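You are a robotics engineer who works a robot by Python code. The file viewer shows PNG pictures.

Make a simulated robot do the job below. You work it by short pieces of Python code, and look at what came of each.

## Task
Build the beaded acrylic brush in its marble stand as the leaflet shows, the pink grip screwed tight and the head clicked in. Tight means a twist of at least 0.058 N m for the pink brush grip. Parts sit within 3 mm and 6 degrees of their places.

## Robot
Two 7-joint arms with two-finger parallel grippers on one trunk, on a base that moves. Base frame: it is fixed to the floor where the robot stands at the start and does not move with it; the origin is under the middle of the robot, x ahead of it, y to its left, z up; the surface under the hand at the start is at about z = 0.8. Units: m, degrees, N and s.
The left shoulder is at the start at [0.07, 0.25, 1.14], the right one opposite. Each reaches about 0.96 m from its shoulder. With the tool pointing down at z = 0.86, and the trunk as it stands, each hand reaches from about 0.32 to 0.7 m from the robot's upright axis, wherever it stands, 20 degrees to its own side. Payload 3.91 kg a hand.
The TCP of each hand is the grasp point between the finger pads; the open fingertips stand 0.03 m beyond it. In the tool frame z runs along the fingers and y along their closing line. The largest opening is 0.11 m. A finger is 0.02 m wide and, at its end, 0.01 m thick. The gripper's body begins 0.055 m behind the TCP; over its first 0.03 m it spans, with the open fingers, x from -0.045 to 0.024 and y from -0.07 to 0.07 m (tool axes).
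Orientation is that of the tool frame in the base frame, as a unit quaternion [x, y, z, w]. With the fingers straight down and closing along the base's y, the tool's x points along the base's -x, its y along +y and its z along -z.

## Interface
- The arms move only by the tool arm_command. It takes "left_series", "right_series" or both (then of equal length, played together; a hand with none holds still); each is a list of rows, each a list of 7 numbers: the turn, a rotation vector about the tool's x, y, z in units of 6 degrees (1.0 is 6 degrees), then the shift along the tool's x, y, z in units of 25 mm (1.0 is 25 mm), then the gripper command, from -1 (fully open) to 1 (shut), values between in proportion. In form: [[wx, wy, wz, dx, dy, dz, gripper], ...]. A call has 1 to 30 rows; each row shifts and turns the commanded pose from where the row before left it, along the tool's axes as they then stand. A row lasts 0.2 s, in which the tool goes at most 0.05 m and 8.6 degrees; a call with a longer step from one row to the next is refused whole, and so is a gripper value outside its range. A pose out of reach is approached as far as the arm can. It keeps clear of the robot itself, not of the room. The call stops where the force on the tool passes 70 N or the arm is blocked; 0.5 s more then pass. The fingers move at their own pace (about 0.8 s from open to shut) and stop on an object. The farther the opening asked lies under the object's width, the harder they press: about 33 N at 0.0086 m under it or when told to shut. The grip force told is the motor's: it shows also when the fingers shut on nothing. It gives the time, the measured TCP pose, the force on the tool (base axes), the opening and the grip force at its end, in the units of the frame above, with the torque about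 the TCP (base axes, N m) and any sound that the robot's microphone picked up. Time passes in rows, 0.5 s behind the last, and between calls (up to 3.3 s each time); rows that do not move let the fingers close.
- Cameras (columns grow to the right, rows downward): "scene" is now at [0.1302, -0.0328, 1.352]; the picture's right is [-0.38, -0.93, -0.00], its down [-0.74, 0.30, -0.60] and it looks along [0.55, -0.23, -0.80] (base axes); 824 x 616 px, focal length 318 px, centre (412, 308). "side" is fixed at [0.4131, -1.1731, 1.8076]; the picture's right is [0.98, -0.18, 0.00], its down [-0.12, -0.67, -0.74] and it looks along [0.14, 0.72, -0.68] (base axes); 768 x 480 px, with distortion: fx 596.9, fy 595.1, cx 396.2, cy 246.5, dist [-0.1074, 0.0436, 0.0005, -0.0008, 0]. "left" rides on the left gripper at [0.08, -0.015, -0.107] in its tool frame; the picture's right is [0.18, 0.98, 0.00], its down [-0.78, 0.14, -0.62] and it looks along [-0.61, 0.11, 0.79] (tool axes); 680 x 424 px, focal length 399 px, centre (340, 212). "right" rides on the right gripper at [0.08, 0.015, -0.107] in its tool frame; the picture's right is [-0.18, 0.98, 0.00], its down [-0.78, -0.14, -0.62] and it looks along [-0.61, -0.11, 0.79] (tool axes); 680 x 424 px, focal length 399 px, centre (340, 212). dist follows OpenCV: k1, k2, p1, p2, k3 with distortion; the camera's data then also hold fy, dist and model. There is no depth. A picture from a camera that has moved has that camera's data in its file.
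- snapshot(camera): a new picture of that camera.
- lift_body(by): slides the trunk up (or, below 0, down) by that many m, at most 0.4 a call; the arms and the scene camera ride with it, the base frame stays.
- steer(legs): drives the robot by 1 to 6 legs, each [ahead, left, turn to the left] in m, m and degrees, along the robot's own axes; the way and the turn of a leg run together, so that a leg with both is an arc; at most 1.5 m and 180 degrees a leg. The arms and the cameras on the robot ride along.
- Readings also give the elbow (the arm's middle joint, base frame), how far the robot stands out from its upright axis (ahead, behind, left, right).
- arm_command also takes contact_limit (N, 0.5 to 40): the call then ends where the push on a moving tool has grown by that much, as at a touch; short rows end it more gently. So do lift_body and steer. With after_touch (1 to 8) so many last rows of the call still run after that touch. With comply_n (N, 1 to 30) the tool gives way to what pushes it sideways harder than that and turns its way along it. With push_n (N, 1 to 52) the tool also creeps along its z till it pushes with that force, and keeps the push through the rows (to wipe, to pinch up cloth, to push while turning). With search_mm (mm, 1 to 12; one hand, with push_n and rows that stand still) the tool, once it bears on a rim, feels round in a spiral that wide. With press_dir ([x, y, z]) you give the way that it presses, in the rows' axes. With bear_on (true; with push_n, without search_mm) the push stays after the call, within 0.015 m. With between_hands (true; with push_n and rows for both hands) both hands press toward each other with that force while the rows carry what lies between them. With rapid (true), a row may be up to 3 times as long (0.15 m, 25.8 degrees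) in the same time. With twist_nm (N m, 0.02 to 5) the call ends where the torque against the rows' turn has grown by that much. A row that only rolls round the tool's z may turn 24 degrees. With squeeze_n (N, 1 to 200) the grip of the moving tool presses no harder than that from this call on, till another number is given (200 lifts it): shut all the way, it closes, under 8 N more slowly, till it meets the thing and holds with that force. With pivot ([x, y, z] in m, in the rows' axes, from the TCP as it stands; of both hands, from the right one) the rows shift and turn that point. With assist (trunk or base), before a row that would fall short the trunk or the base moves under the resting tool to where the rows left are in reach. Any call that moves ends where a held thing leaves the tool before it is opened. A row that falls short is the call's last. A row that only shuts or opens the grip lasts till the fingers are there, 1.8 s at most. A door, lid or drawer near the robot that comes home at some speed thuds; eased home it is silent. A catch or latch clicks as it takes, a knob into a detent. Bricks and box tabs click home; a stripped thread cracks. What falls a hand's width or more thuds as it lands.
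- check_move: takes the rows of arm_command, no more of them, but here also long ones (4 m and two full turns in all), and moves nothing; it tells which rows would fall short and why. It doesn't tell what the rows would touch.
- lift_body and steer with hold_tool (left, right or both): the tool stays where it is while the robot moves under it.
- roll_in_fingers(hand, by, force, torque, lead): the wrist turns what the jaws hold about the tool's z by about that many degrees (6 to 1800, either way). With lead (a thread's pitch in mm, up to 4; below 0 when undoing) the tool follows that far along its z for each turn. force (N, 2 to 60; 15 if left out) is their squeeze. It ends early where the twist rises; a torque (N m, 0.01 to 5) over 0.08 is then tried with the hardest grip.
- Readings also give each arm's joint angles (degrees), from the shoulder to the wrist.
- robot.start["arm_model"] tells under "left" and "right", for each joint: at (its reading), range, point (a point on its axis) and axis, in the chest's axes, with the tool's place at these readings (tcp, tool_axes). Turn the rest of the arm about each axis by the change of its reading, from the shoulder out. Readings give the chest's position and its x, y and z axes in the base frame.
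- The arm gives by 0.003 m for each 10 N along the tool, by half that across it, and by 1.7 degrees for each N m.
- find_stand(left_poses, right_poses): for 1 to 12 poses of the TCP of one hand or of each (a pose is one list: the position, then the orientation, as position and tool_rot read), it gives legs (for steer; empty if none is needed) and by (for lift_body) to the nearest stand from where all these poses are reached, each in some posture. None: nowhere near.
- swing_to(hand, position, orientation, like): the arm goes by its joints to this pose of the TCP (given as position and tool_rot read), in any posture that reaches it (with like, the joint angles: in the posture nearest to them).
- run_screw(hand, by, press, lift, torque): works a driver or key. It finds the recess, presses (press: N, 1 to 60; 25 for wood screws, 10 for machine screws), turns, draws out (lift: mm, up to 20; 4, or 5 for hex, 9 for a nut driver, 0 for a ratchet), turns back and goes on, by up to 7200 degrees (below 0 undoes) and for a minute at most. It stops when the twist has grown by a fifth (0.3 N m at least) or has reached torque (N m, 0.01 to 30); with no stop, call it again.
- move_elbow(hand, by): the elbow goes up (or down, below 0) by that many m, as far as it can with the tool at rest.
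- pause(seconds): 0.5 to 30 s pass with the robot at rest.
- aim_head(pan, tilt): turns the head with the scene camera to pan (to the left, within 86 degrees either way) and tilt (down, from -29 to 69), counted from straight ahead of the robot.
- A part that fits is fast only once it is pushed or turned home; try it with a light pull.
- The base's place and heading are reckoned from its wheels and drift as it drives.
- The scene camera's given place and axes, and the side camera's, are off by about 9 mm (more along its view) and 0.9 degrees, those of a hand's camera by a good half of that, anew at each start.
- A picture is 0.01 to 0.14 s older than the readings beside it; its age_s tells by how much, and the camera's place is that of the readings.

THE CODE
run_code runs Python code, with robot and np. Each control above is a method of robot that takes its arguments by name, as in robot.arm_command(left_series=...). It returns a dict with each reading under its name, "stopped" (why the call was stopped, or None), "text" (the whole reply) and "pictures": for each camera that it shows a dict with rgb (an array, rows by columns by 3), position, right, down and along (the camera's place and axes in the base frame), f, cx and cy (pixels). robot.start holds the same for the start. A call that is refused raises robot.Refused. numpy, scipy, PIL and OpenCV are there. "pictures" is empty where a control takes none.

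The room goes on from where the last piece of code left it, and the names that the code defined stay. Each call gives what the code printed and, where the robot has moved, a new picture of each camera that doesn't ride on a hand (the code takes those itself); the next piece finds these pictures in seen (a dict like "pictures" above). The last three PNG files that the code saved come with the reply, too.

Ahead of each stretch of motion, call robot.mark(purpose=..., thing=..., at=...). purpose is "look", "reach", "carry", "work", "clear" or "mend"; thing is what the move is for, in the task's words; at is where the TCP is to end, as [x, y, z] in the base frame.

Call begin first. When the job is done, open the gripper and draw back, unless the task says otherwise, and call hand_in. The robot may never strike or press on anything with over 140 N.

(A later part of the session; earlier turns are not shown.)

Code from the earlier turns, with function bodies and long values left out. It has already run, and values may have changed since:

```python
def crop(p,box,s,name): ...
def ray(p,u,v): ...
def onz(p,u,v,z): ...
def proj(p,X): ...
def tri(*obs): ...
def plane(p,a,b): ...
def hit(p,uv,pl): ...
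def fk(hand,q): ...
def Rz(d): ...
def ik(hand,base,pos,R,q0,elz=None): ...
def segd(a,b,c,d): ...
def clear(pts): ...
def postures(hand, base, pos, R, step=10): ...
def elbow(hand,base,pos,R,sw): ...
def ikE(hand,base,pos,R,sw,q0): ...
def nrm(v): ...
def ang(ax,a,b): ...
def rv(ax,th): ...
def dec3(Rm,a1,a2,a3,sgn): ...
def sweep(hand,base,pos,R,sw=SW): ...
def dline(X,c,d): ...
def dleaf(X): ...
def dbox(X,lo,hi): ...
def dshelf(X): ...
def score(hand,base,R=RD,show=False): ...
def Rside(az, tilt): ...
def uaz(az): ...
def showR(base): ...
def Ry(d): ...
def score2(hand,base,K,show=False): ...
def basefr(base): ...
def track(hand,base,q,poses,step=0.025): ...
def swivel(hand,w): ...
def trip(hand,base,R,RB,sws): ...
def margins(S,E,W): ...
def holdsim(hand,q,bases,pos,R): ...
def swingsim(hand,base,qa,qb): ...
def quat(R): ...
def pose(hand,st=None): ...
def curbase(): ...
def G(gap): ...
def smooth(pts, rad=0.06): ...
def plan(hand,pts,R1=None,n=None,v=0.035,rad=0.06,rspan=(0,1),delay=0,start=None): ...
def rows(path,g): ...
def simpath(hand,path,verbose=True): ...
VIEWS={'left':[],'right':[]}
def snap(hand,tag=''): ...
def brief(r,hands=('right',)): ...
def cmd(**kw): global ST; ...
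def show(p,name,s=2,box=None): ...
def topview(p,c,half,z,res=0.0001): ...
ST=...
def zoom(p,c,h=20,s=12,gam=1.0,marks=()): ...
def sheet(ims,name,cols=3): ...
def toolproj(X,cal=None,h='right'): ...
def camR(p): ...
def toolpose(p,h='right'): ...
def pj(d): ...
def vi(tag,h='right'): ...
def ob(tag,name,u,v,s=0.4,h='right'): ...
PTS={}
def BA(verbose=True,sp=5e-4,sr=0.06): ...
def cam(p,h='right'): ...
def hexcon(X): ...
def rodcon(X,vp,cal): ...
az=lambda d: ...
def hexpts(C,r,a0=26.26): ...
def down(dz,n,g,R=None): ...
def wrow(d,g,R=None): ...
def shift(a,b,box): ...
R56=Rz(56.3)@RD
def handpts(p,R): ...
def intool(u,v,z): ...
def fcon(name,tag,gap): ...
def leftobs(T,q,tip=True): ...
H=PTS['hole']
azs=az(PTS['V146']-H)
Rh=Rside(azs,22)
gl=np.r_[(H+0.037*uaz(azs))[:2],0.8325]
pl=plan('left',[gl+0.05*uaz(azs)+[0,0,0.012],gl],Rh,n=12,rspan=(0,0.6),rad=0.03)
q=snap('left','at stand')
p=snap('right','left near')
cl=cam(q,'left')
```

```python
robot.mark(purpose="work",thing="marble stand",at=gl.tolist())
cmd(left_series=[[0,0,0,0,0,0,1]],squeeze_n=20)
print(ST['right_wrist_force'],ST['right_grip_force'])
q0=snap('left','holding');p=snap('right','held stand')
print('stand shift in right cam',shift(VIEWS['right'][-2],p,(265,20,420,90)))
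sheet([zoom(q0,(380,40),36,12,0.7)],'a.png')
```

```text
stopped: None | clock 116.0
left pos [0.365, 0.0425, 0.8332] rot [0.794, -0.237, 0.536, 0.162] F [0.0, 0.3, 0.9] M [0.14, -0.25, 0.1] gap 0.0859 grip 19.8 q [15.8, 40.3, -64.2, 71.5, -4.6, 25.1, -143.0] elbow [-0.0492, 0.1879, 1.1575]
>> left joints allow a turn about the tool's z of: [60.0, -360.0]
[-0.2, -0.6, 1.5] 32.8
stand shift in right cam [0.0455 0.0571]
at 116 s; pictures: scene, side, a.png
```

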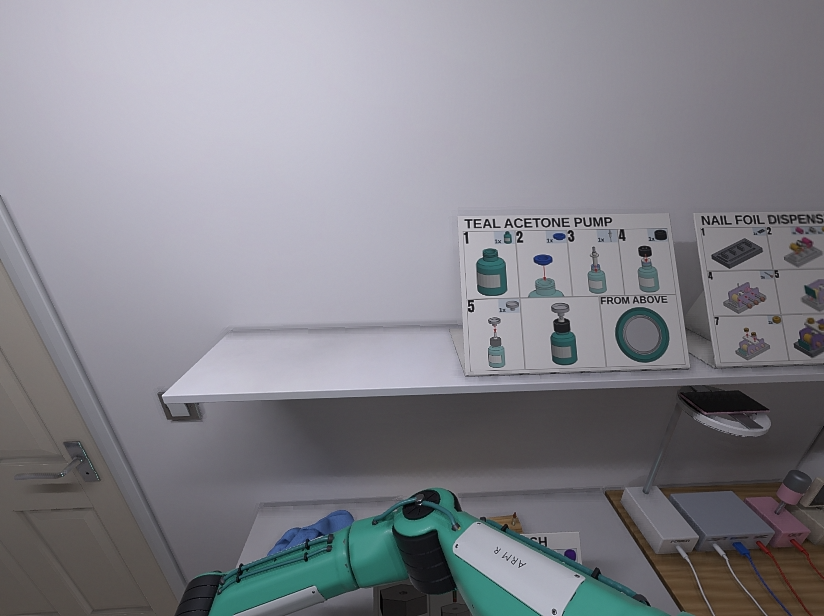

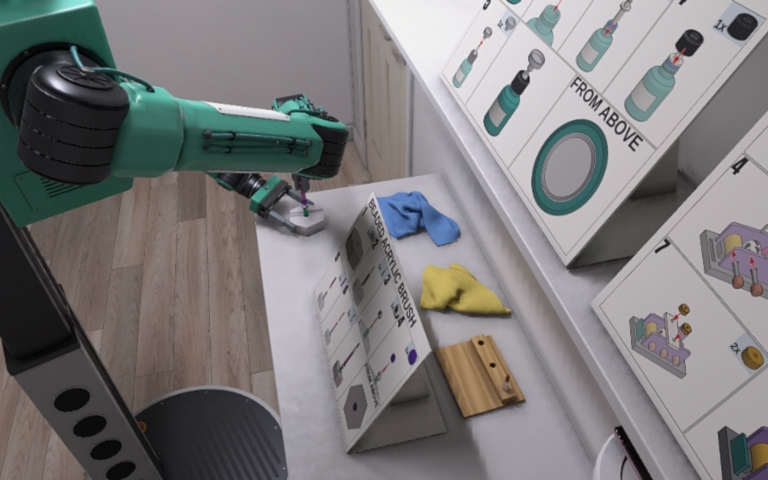

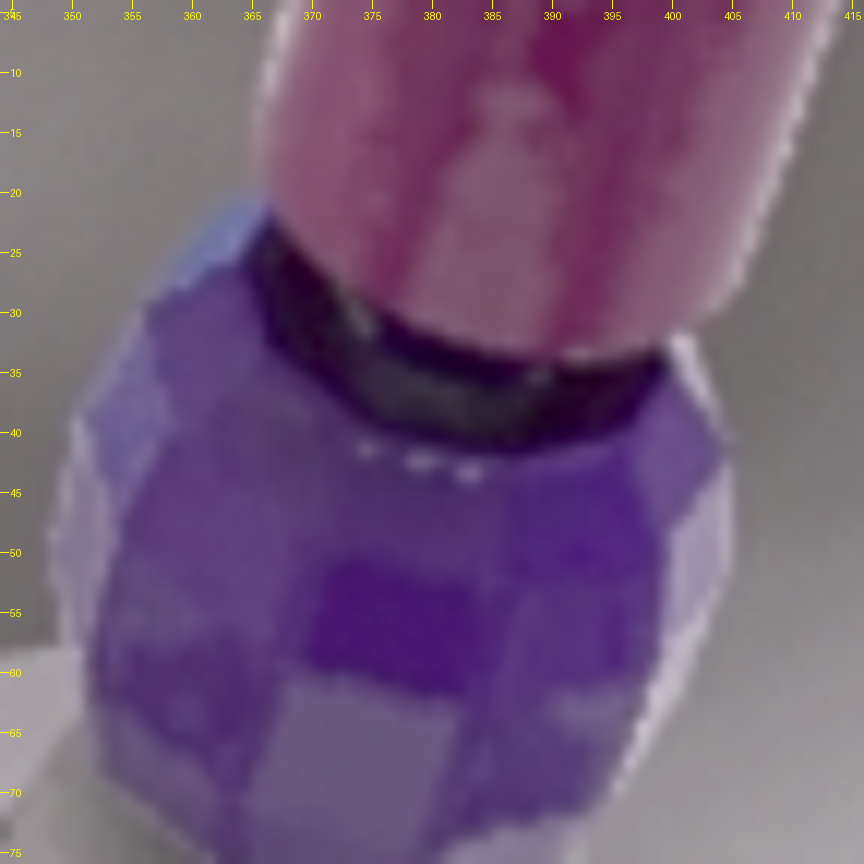

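```python
robot.mark(purpose="work",thing="pink brush grip",at=list(ST['right_position']))
cmd(right_series=[[0,0,2,0,0,0,1]]*8,push_n=4,twist_nm=0.06)
print(ST['left_wrist_force'],ST['left_moment'])
q=snap('left','turn1')
sheet([zoom(q0,(380,40),30,10,0.7),zoom(q,(380,40),30,10,0.7)],'a.png')
```

```text
stopped: None | clock 118.0
right pos [0.3951, 0.0223, 0.9454] rot [0.339, 0.941, 0.0, 0.001] F [-0.7, 1.1, 2.3] M [0.14, 0.06, -0.03] gap 0.0112 grip 33.0 q [51.2, -9.3, -85.9, 59.2, 51.3, -79.4, 132.8] elbow [0.3965, -0.342, 1.2157]
>> right joints allow a turn about the tool's z of: [50.0, -310.0]
[0.8, 0.3, 2.3] [-0.03, 0.05, -0.28]
at 118 s; pictures: scene, side, a.png
```

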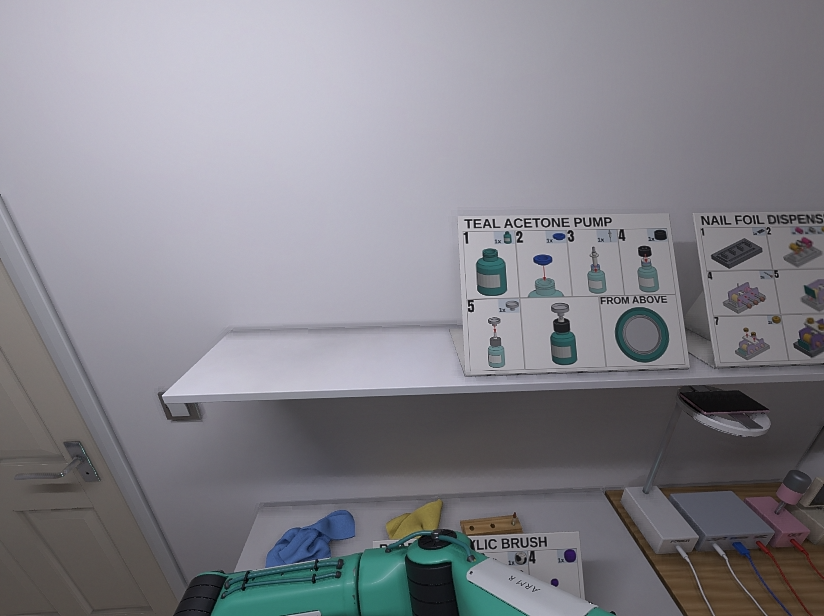

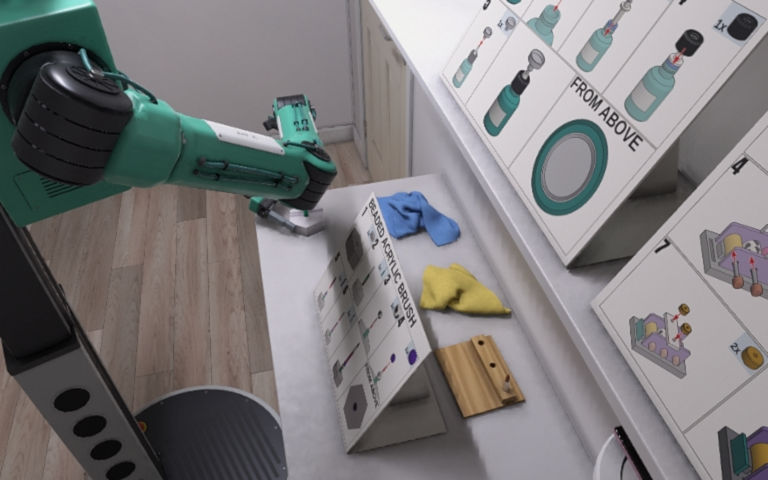

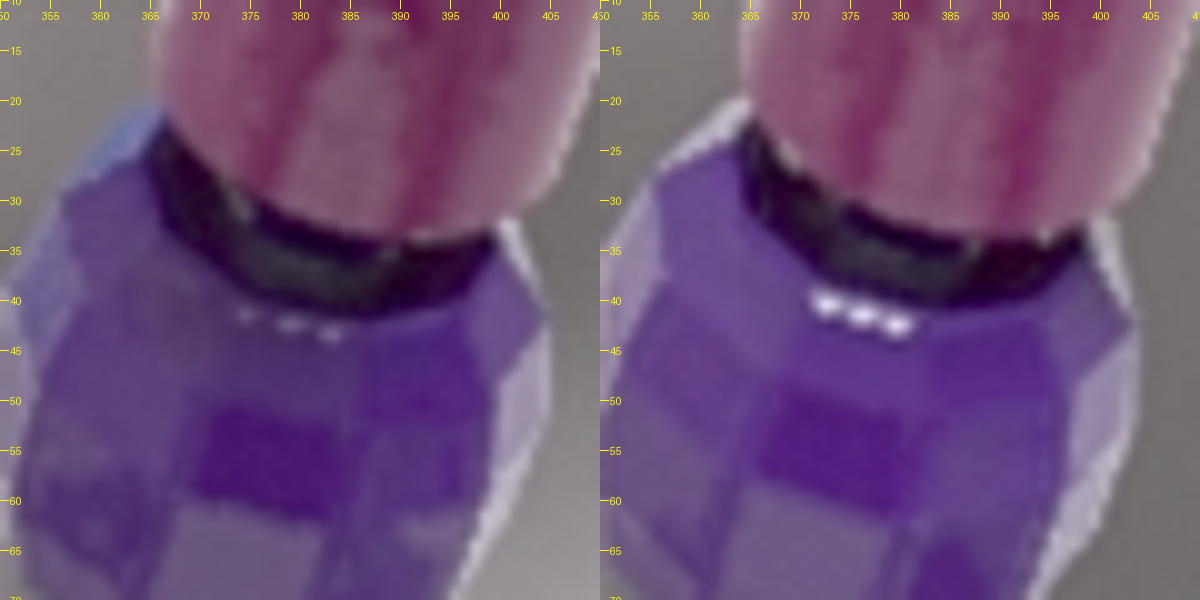

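```python
robot.mark(purpose="work",thing="pink brush grip",at=[0.395,0.0223,0.943])
ST=robot.roll_in_fingers(hand="right",by=1200,force=20,torque=0.08,lead=1.0)
brief(ST,('left','right'))
q=snap('left','turn2');p=snap('right','turn2');show(p,'r.png')
sheet([zoom(q0,(380,40),30,10,0.7),zoom(q,(380,40),30,10,0.7)],'a.png')
```

```text
stopped: None | clock 182.0
left pos [0.3645, 0.0428, 0.8331] rot [0.794, -0.236, 0.537, 0.161] F [1.0, 1.2, 0.2] M [-0.08, -0.06, 0.09] gap 0.0859 grip 19.3 q [15.7, 40.3, -64.0, 71.5, -4.6, 25.2, -143.1] elbow [-0.0536, 0.1897, 1.1589]
right pos [0.3942, 0.023, 0.9432] rot [0.988, -0.156, -0.002, -0.005] F [-0.3, 0.0, -0.4] M [-0.02, -0.04, -0.04] gap 0.0193 grip 0.1 q [60.1, -9.6, -100.9, 59.3, 66.2, -70.6, -63.7] elbow [0.4226, -0.3282, 1.2636]
>> fingers rolled: 878.0
>> strokes: 6
at 182 s; pictures: scene, side, r.png, a.png
```

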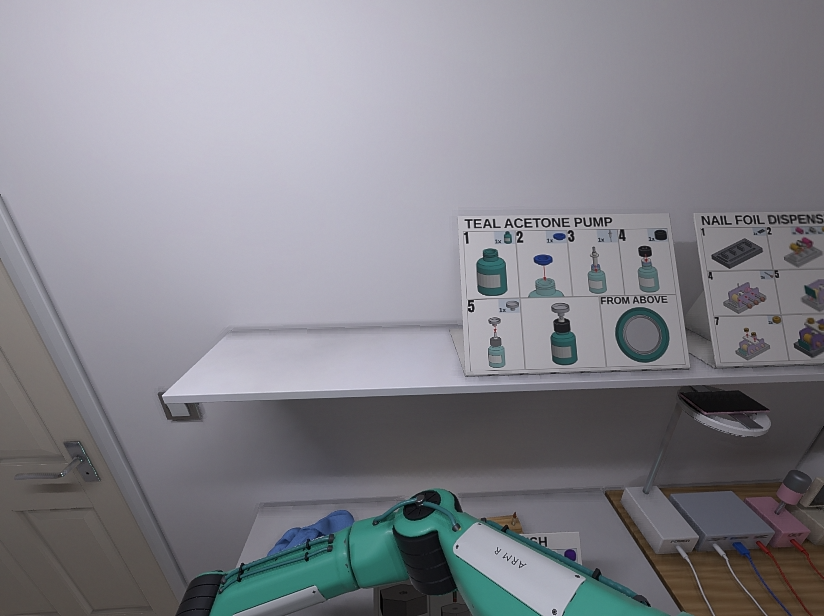

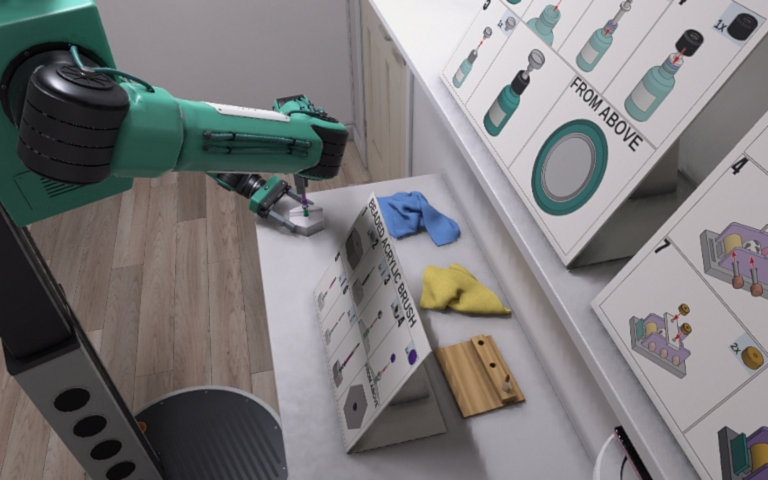

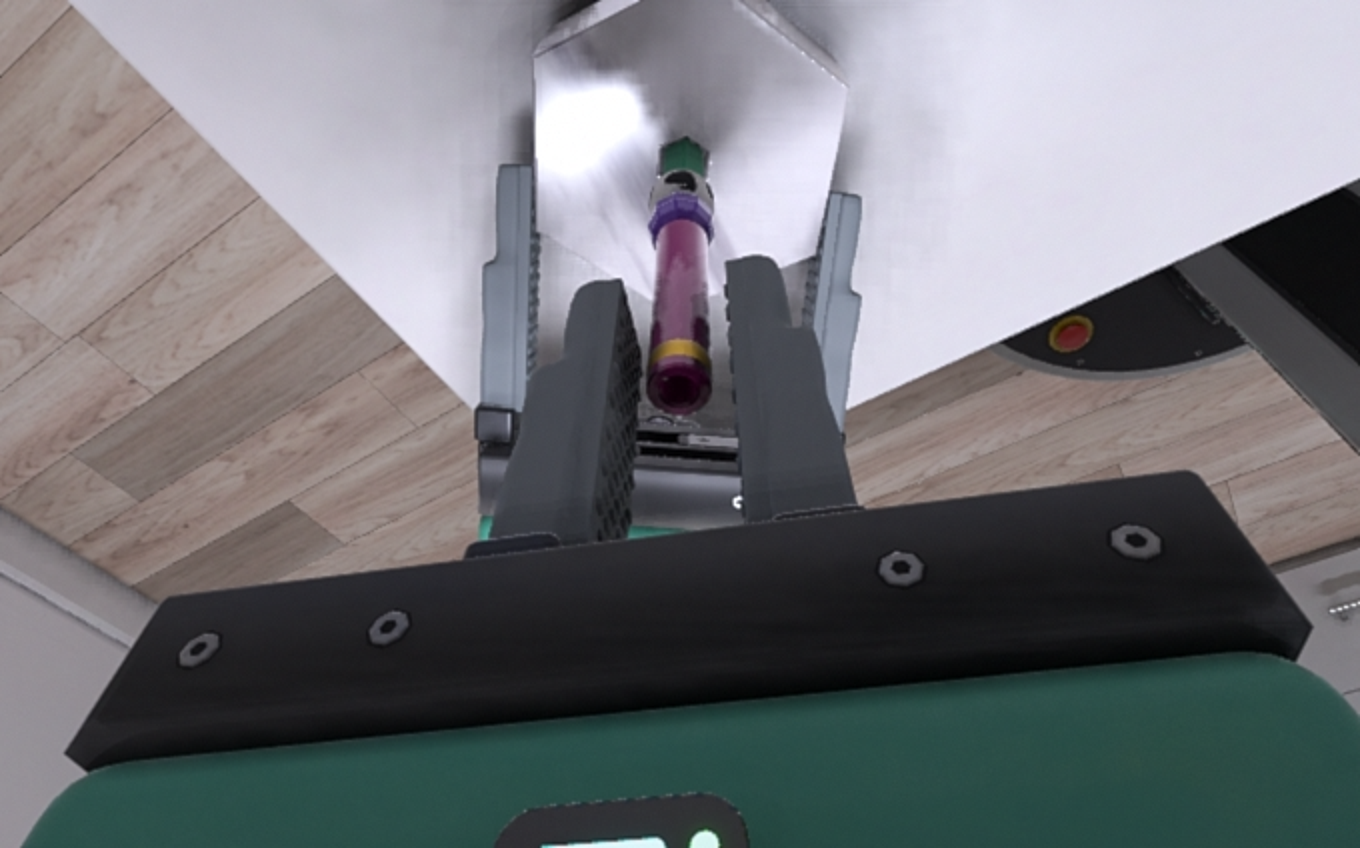

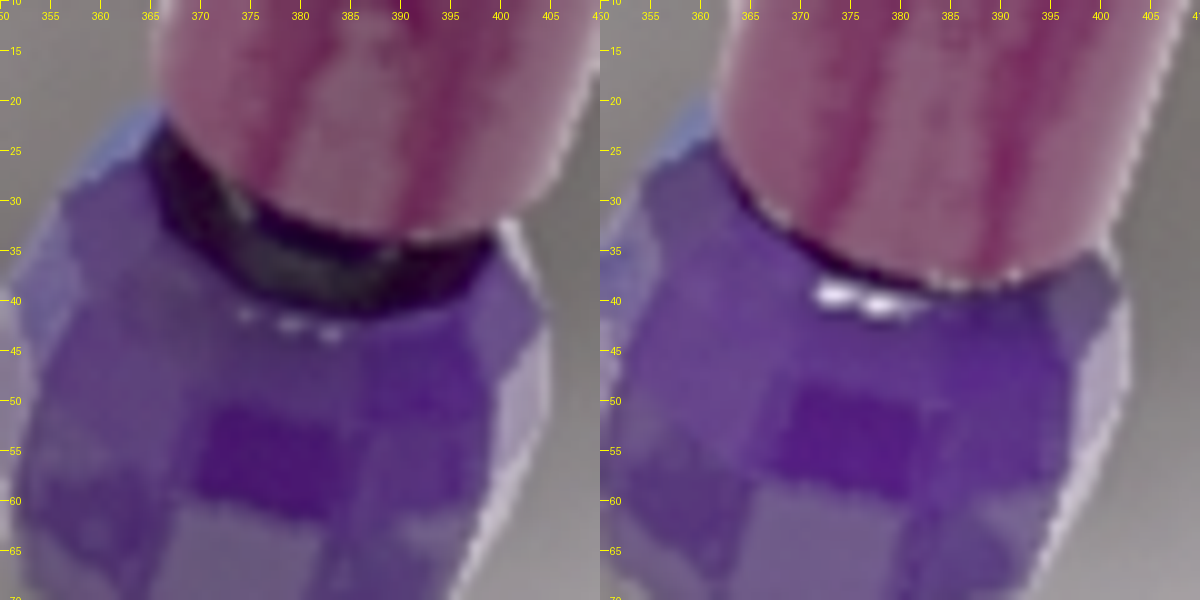

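```python
print(ST['text']);print([k for k in ST.keys()])
```

```text
clock: 182.0
left_position: [0.3645, 0.0428, 0.8331]
left_tool_rot: [0.794, -0.236, 0.537, 0.161]
left_wrist_force: [1.0, 1.2, 0.2]
left_mean force: [0.17, 0.85, 0.58]
left_moment: [-0.08, -0.06, 0.09]
left_finger_gap: 0.0859
left_grip_force: 19.3
left_joint angles: [15.7, 40.3, -64.0, 71.5, -4.6, 25.2, -143.1]
left_elbow: [-0.0536, 0.1897, 1.1589]
right_position: [0.3942, 0.023, 0.9432]
right_tool_rot: [0.988, -0.156, -0.002, -0.005]
right_wrist_force: [-0.3, 0.0, -0.4]
right_mean force: [0.05, -0.06, 0.1]
right_moment: [-0.02, -0.04, -0.04]
right_finger_gap: 0.0193
right_grip_force: 0.1
right_joint angles: [60.1, -9.6, -100.9, 59.3, 66.2, -70.6, -63.7]
right_elbow: [0.4226, -0.3282, 1.2636]
trunk travel left (down, up): [-0.896, 0.044]
robot x, y, heading: [-0.013, -0.3331, 22.5]
stands out: [0.59, 0.29, 0.579, 0.316]
chest position: [-0.0114, -0.3283, 1.4611]
chest axes: [[0.9244, 0.3814, -0.0034], [-0.3814, 0.9244, -0.0018], [0.0024, 0.003, 1.0]]
head pan, tilt: [-22.1, 22.0]
fingers rolled: 878.0
strokes: 6
['stopped', 'text', 'clock', 'left_position', 'left_tool_rot', 'left_wrist_force', 'left_mean force', 'left_moment', 'left_finger_gap', 'left_grip_force', 'left_joint angles', 'left_elbow', 'right_position', 'right_tool_rot', 'right_wrist_force', 'right_mean force', 'right_moment', 'right_finger_gap', 'right_grip_force', 'right_joint angles', 'right_elbow', 'trunk travel left (down, up)', 'robot x, y, heading', 'stands out', 'chest position', 'chest axes', 'head pan, tilt', 'fingers rolled', 'strokes', 'pictures']
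at 182 s; pictures: none, as the robot has not moved
```

```python
def still(n=4):
    global ST
    M=[]
    for i in range(n):
        ST=robot.pause(seconds=0.5);M.append([ST['right_moment'][2],ST['left_moment'][2]])
    M=np.array(M);print('Mz right',M[:,0],M[:,0].mean().round(3),'left',M[:,1],'F',ST.get('right_mean force'))
def yawof(): return (az(pose('right')[1][:,0])-180)
y0=yawof();print(y0)
robot.mark(purpose="work",thing="pink brush grip",at=[0.3942,0.023,0.943])
cmd(right_series=[[0,0,0,0,0,0,1]],squeeze_n=13)
cmd(right_series=[[0,0,0.6,0,0,0.00001/0.025,1]]*30,twist_nm=0.08)
print('turned',y0-yawof());still()
q=snap('left','turn3')
sheet([zoom(VIEWS['left'][-2],(380,40),30,10,0.7),zoom(q,(380,40),30,10,0.7)],'a.png')
```

```text
162.05620693667714
stopped: None | clock 182.8
right pos [0.3956, 0.0222, 0.9443] rot [0.988, -0.156, -0.002, -0.005] F [-0.8, -0.9, 0.2] M [-0.05, 0.03, 0.01] gap 0.0117 grip 13.1 q [60.1, -9.5, -100.8, 59.4, 66.2, -70.5, -63.8] elbow [0.4262, -0.3285, 1.2638]
>> right joints allow a turn about the tool's z of: [250.0, -110.0]
stopped: None | clock 189.2
right pos [0.3956, 0.0234, 0.9453] rot [-0.454, 0.891, 0.003, 0.002] F [0.5, -0.3, -0.4] M [-0.01, -0.04, -0.04] gap 0.0116 grip 12.8 q [52.5, -9.1, -88.2, 59.3, 53.5, -77.8, 40.2] elbow [0.401, -0.3405, 1.2232]
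>> right joints allow a turn about the tool's z of: [140.0, -210.0]
turned 108.05553342480474
Mz right [-0.01  0.03  0.01  0.01] 0.01 left [-0.02  0.14  0.06  0.08] F [0.25, -0.73, 0.1]
at 191 s; pictures: scene, side, a.png
```

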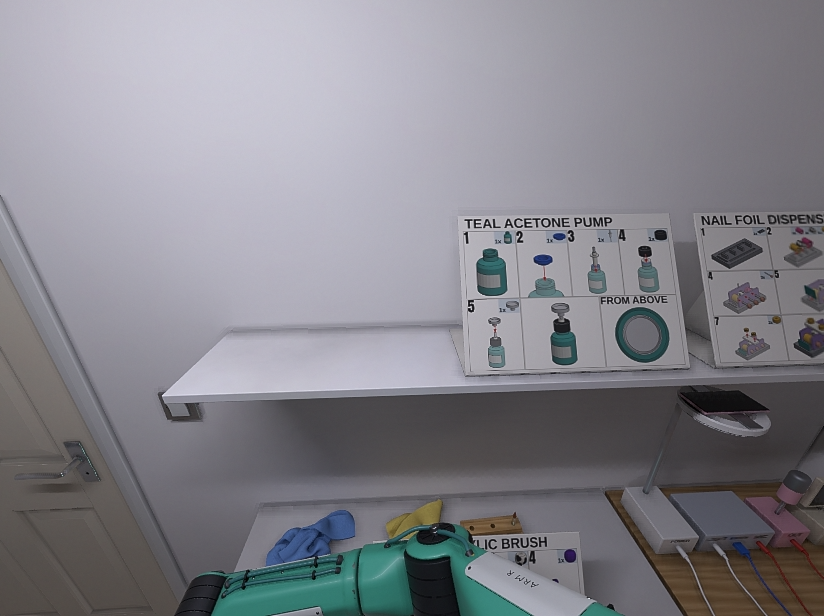

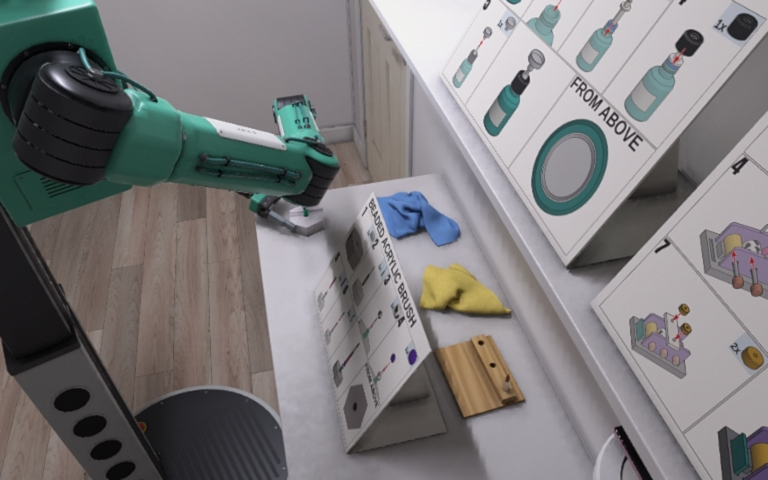

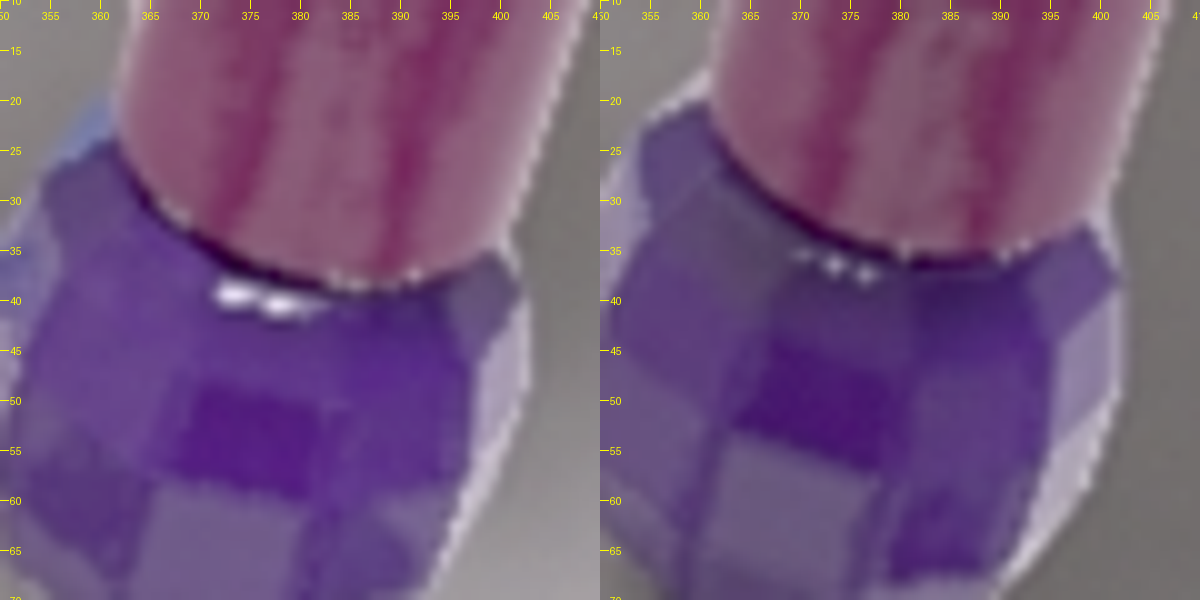

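```python
y0=yawof()
cmd(right_series=[[0,0,0,0,0,0.0005/0.025,1]]+[[0,0,0.6,0,0,0.00001/0.025,1]]*26,twist_nm=0.05,squeeze_n=22)
print('turned',y0-yawof());still()
q=snap('left','turn4')
sheet([zoom(VIEWS['left'][-2],(380,40),30,10,0.7),zoom(q,(380,40),30,10,0.7)],'a.png')
```

```text
stopped: None | clock 197.0
right pos [0.3956, 0.0228, 0.944] rot [0.339, 0.941, 0.003, -0.001] F [-0.7, -1.0, 0.6] M [-0.04, 0.07, 0.0] gap 0.0111 grip 21.0 q [43.7, -10.4, -73.4, 59.2, 38.7, -84.4, 127.1] elbow [0.3629, -0.3474, 1.1838]
>> right joints allow a turn about the tool's z of: [50.0, -310.0]
turned 93.72582716425086
Mz right [-0.02  0.01  0.01  0.  ] 0.0 left [ 0.05 -0.05 -0.03  0.13] F [-0.61, -0.93, 0.01]
at 199 s; pictures: scene, side, a.png
```

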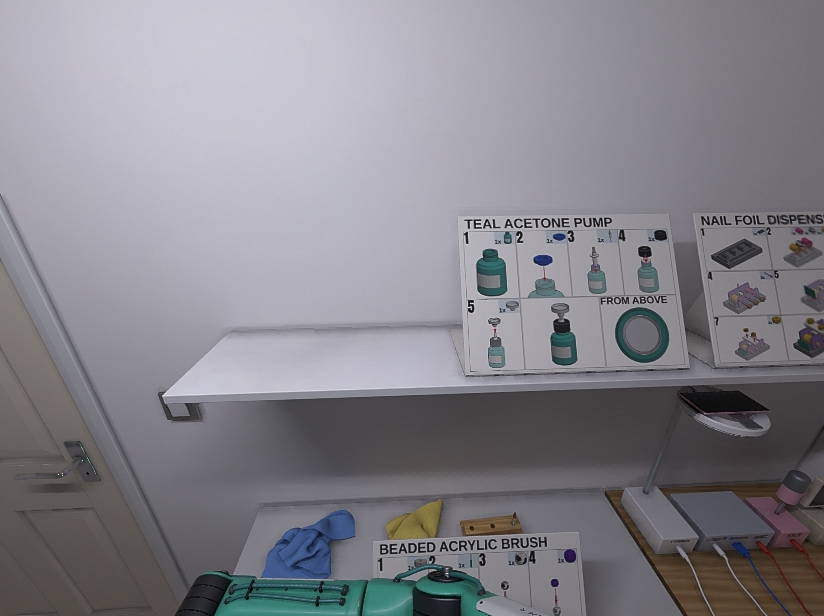

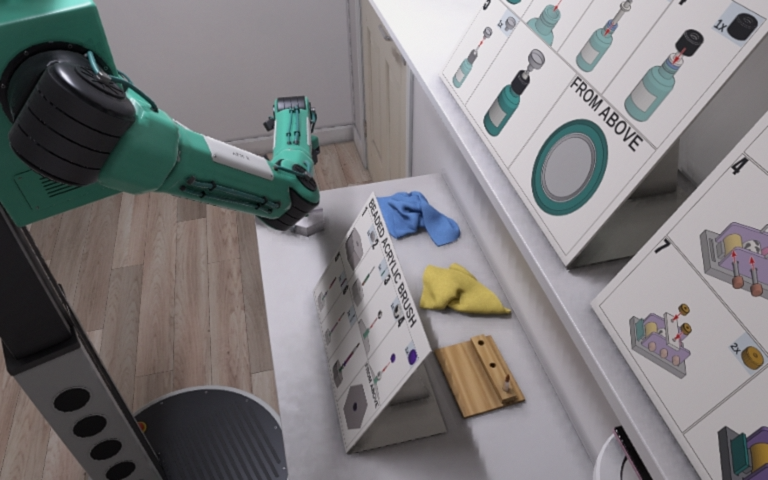

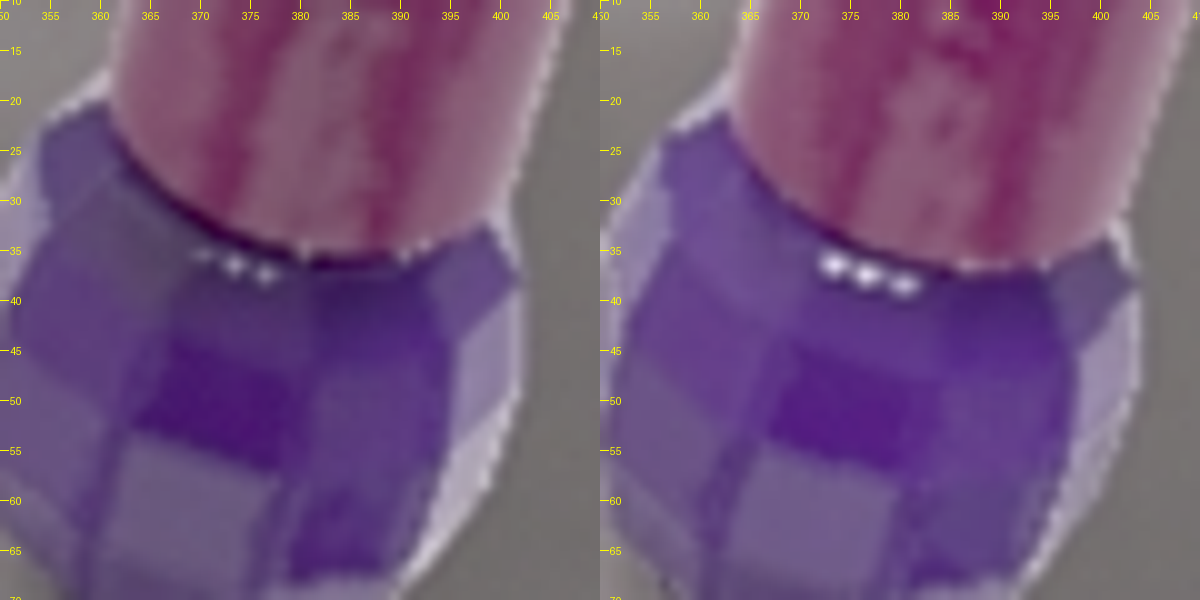

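```python
robot.mark(purpose="work",thing="pink brush grip",at=[0.3956,0.0228,0.943])
ST=robot.roll_in_fingers(hand="right",by=540,force=20,torque=0.08,lead=0.8)
brief(ST,('left','right'))
q=snap('left','turn5');p=snap('right','turn5');show(p,'r.png');print(yawof())
sheet([zoom(VIEWS['left'][-2],(380,40),30,10,0.7),zoom(q,(380,40),30,10,0.7)],'a.png')
```

```text
stopped: the twist at the wrist rose to the torque asked for | clock 228.3
left pos [0.365, 0.0439, 0.8331] rot [0.794, -0.236, 0.537, 0.162] F [-0.9, 0.6, 0.2] M [0.12, 0.0, 0.09] gap 0.0859 grip 19.6 q [15.8, 40.2, -64.1, 71.4, -4.7, 25.3, -143.0] elbow [-0.0515, 0.1872, 1.1587]
right pos [0.3955, 0.0232, 0.9452] rot [0.761, -0.649, -0.001, -0.004] F [-1.4, -0.4, 0.6] M [-0.04, 0.05, 0.0] gap 0.0188 grip 0.1 q [52.5, -9.1, -88.3, 59.3, 53.6, -77.7, -4.9] elbow [0.4016, -0.3392, 1.2246]
>> fingers rolled: 254.0
>> strokes: 4
>> stopped: the twist at the wrist rose to the torque asked for
99.08415731471831
at 228 s; pictures: scene, side, r.png, a.png
```

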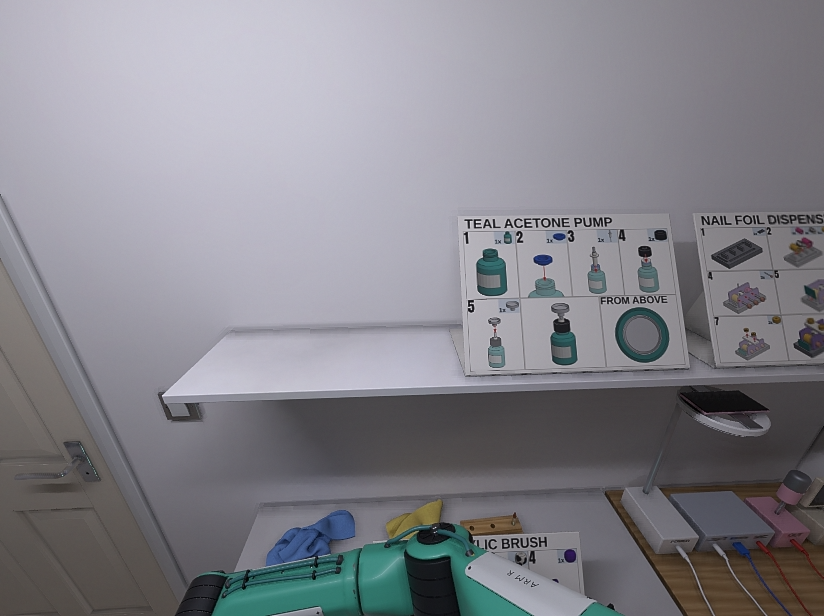

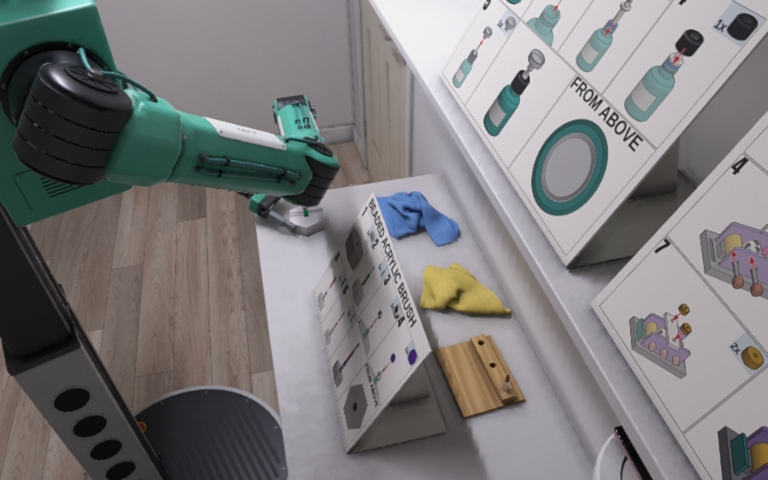

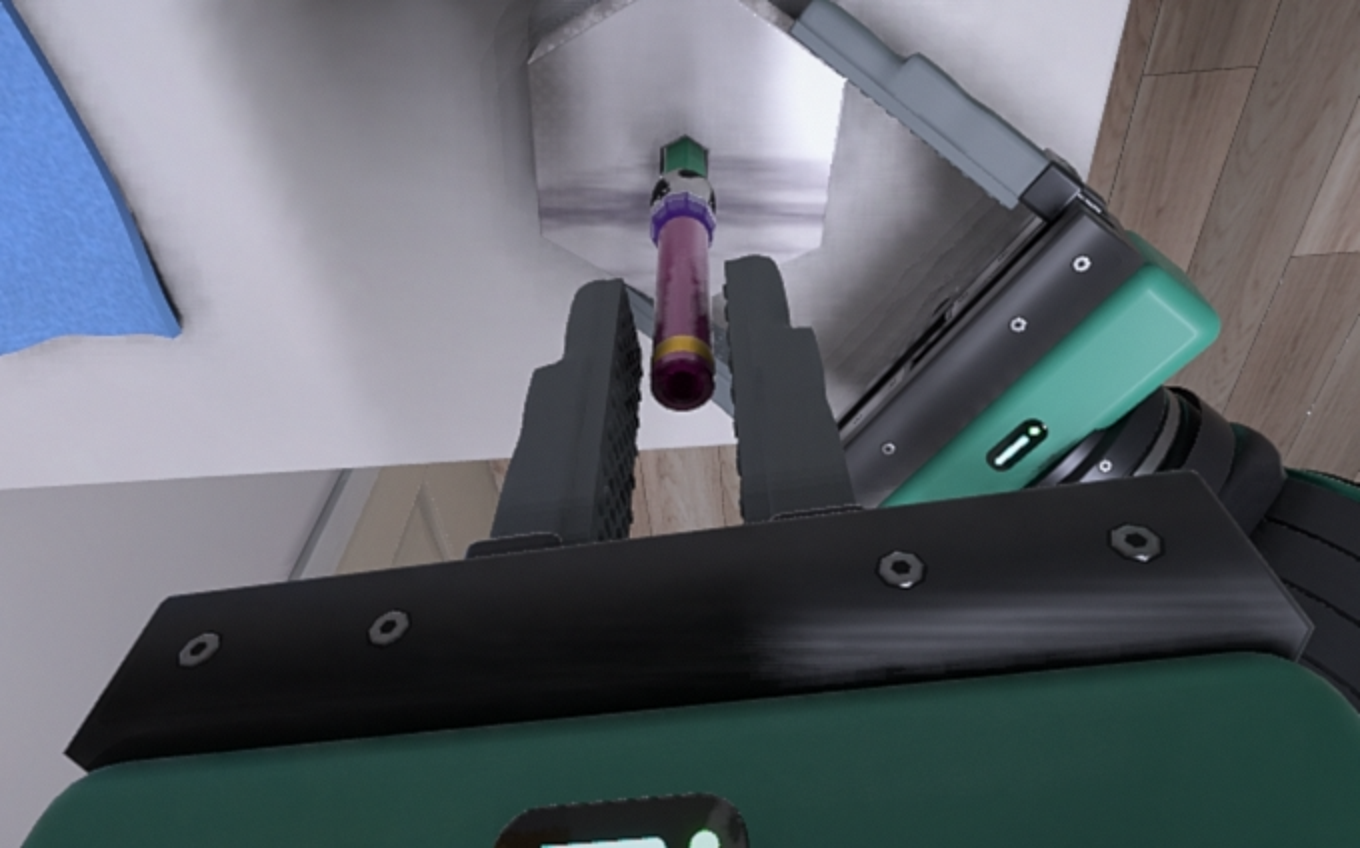

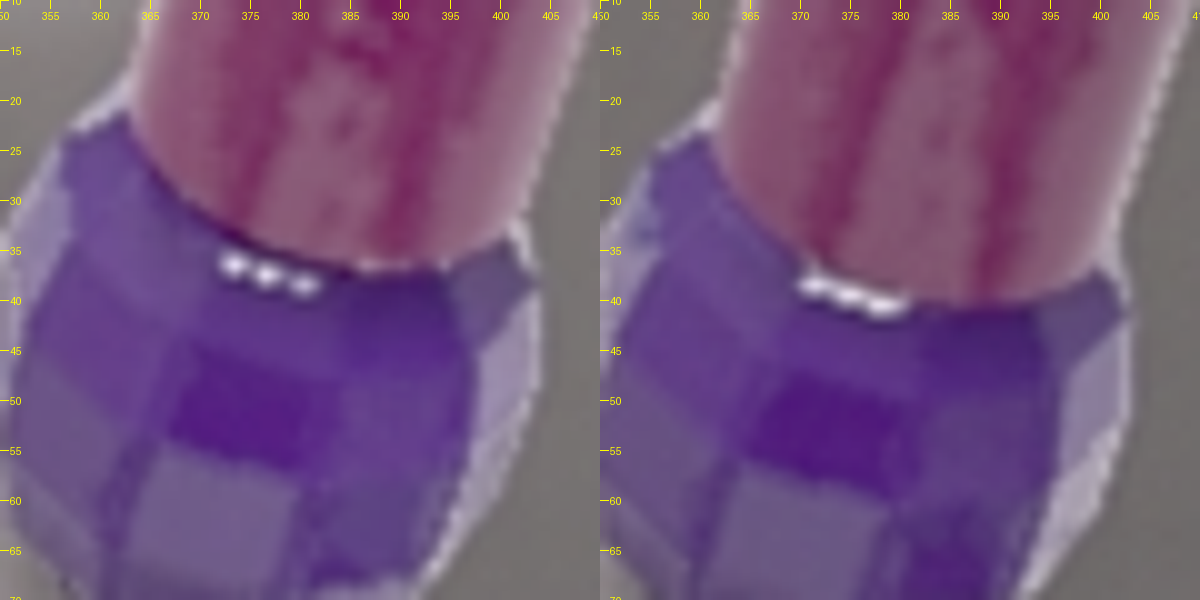

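```python
y0=yawof()
robot.mark(purpose="work",thing="pink brush grip",at=[0.3955,0.0232,0.945])
cmd(right_series=[[0,0,0,0,0,0,1]],squeeze_n=20)
cmd(right_series=[[0,0,0.2,0,0,0,1]]*20,twist_nm=0.08)
print('turned',y0-yawof());still(5)
```

```text
stopped: None | clock 229.4
right pos [0.395, 0.0233, 0.9451] rot [0.761, -0.649, 0.0, -0.001] F [-0.8, 0.8, 0.2] M [-0.06, 0.1, 0.01] gap 0.011 grip 16.4 q [52.6, -9.3, -88.3, 59.0, 53.6, -77.9, -5.0] elbow [0.4003, -0.3387, 1.2264]
>> right joints allow a turn about the tool's z of: [160.0, -170.0]
stopped: stopped in row 4 (right hand): the torque grew by the amount asked; the commanded pose is now the measured one | clock 230.8
right pos [0.3935, 0.024, 0.9445] rot [0.74, -0.672, 0.001, -0.001] F [1.3, 0.3, -0.6] M [0.02, -0.03, 0.02] gap 0.011 grip 19.2 q [52.2, -9.4, -87.7, 59.0, 53.0, -78.3, -1.8] elbow [0.398, -0.3398, 1.2208]
>> right joints allow a turn about the tool's z of: [160.0, -170.0]
>> stopped in row 4 (right hand): the torque grew by the amount asked; the commanded pose is now the measured one
turned 3.5698550699856355
Mz right [0.03 0.01 0.02 0.03 0.05] 0.028 left [-0.04 -0.03 -0.08 -0.04 -0.11] F [0.62, -1.19, 0.65]
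at 233 s; pictures: scene, side
```

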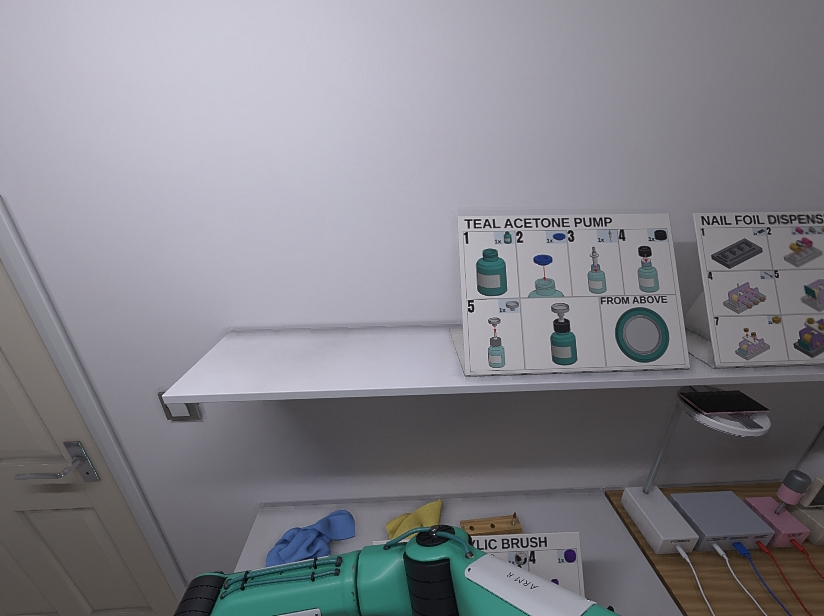

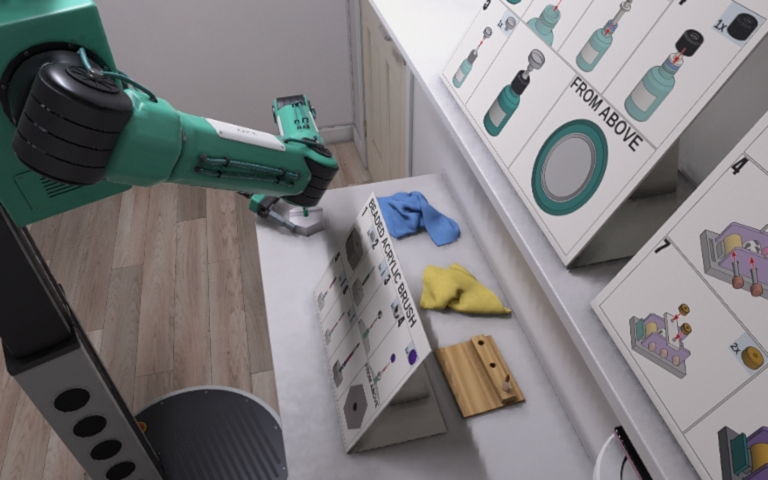

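```python
p0,_=pose('right');hd=PTS['head0'];print(hd)
pr=plan('right',[np.r_[p0[:2],0.995],(0.61,-0.03,0.96),(0.70,-0.14,0.945),(0.71,-0.42,0.93),(hd[0],hd[1],0.918)],R56,rad=0.035,n=28,rspan=(0.1,0.5))
simpath('right',pr);simpath('right',pr+[(np.r_[hd[:2],0.857],R56)])
Rw=Rside(azs,0);gw=np.r_[(H+0.14*uaz(azs))[:2],0.955]
l0,_=pose('left')
pl=plan('left',[l0+0.06*uaz(azs)+[0,0,0.015],gw],Rw,n=28,rspan=(0.35,1),rad=0.03,delay=0)
_,HL=simpath('left',pl)
Rb_=[np.array([(x,y,z) for x in(.075,.11) for y in(-.035,.005) for z in(-.095,-.135)])@R_.T+pp for pp,R_ in pl]
print([round(float(np.linalg.norm(a[:,None]-handpts(*b)[None],axis=-1).min()),2) for a,b in zip(Rb_,pr)])
sheet([zoom(VIEWS['right'][vi('over b2')],(208,222),45,10,0.6)],'a.png')
```

```text
[ 0.7352 -0.5718  0.8726]
right 28 rows; end q [ 45.  49. -69.  60.  72. -64. -24.] elbow [ 0.445 -0.73   1.275] swivel 90; arm-leaflet 0.075 arm-shelf 0.064 hand-leaflet 0.047 hand-shelf/wall 0.023 err 0.0000
right 29 rows; end q [ 43.  43. -69.  48.  73. -59. -30.] elbow [ 0.446 -0.692  1.245] swivel 90; arm-leaflet 0.034 arm-shelf 0.064 hand-leaflet 0.047 hand-shelf/wall 0.023 err 0.0000
left 28 rows; end q [   0.   53.  -49.   83.    7.   48. -152.] elbow [-0.149  0.217  1.21 ] swivel 82; arm-leaflet 0.374 arm-shelf 0.533 hand-leaflet 0.212 hand-shelf/wall 0.401 err 0.0000
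[0.03, 0.04, 0.06, 0.08, 0.09, 0.12, 0.15, 0.18, 0.22, 0.25, 0.29, 0.33, 0.36, 0.4, 0.43, 0.46, 0.48, 0.51, 0.53, 0.56, 0.58, 0.61, 0.64, 0.67, 0.7, 0.73, 0.77, 0.79, 0.8]
at 233 s; pictures: a.png
```

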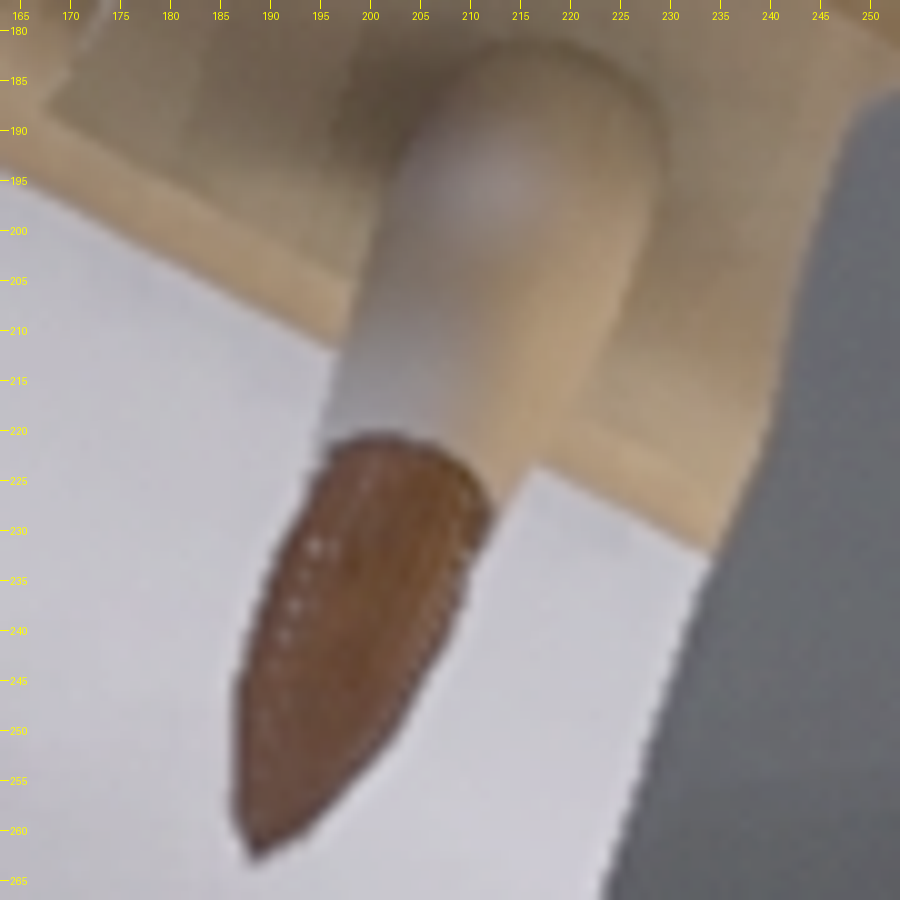

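```python
robot.mark(purpose="clear",thing="pink brush grip",at=[p0[0],p0[1],0.995])
cmd(right_series=[[0,0,0,0,0,0,G(0.032)]],left_series=[[0,0,0,0,0,0,-1]])
pr=plan('right',[np.r_[p0[:2],0.997],(0.61,-0.03,0.96),(0.70,-0.14,0.945),(0.71,-0.42,0.93),(hd[0]-0.001,hd[1],0.92)],R56,rad=0.025,n=28,rspan=(0.1,0.5))
pl=plan('left',[l0+0.06*uaz(azs)+[0,0,0.015],gw],Rw,n=16,rspan=(0.35,1),rad=0.03)
print(np.array([x[0] for x in pr[:6]]))
robot.mark(purpose="reach",thing="brush head",at=pr[-1][0].tolist())
cmd(right_series=rows(pr,G(0.032))+[[0,0,0,0,0,0,G(0.032)]],left_series=rows(pl,-1)+[[0,0,0,0,0,0,-1]]*13)
p=snap('right','over head');show(p,'r.png');q=snap('left','pink done');show(q,'l.png',4,(220,50,420,300))
c=cam(p);sheet([zoom(p,(340,125),40,12,0.6,[proj(c,PTS['head0'])])],'a.png')
```

```text
stopped: None | clock 234.2
left pos [0.3649, 0.0431, 0.8329] rot [0.794, -0.238, 0.535, 0.163] F [0.1, -0.5, 0.3] M [0.01, 0.0, -0.02] gap 0.1098 grip 0.1 q [16.0, 40.3, -64.4, 71.3, -4.7, 25.1, -142.7] elbow [-0.0481, 0.1891, 1.159]
right pos [0.3935, 0.024, 0.9443] rot [0.741, -0.672, 0.0, -0.001] F [-0.6, -0.1, 0.5] M [0.01, 0.0, 0.01] gap 0.0318 grip 0.0 q [52.2, -9.4, -87.7, 58.9, 53.0, -78.3, -1.8] elbow [0.398, -0.3398, 1.2208]
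>> left joints allow a turn about the tool's z of: [60.0, -360.0]
>> right joints allow a turn about the tool's z of: [160.0, -170.0]
[[0.3935 0.024  0.9443]
 [0.3935 0.024  0.9571]
 [0.395  0.0236 0.9824]
 [0.421  0.0171 0.9923]
 [0.4515 0.0095 0.9871]
 [0.482  0.0019 0.9819]]
stopped: None | clock 241.1
left pos [0.2778, 0.1001, 0.9566] rot [0.679, -0.205, 0.676, 0.202] F [-0.2, -0.3, 1.0] M [-0.01, 0.01, 0.0] gap 0.1098 grip 0.1 q [-0.9, 53.2, -46.9, 84.4, 6.0, 47.6, -151.8] elbow [-0.1553, 0.2147, 1.2082]
right pos [0.7356, -0.5707, 0.9184] rot [-0.471, 0.882, 0.0, 0.0] F [-0.3, 0.2, -0.5] M [0.01, 0.0, 0.01] gap 0.0318 grip 0.1 q [45.6, 49.6, -68.7, 60.4, 72.1, -64.4, -24.3] elbow [0.4428, -0.7292, 1.2738]
>> left joints allow a turn about the tool's z of: [60.0, -350.0]
>> right joints allow a turn about the tool's z of: [200.0, -150.0]
at 241 s; pictures: scene, side, r.png, l.png, a.png
```

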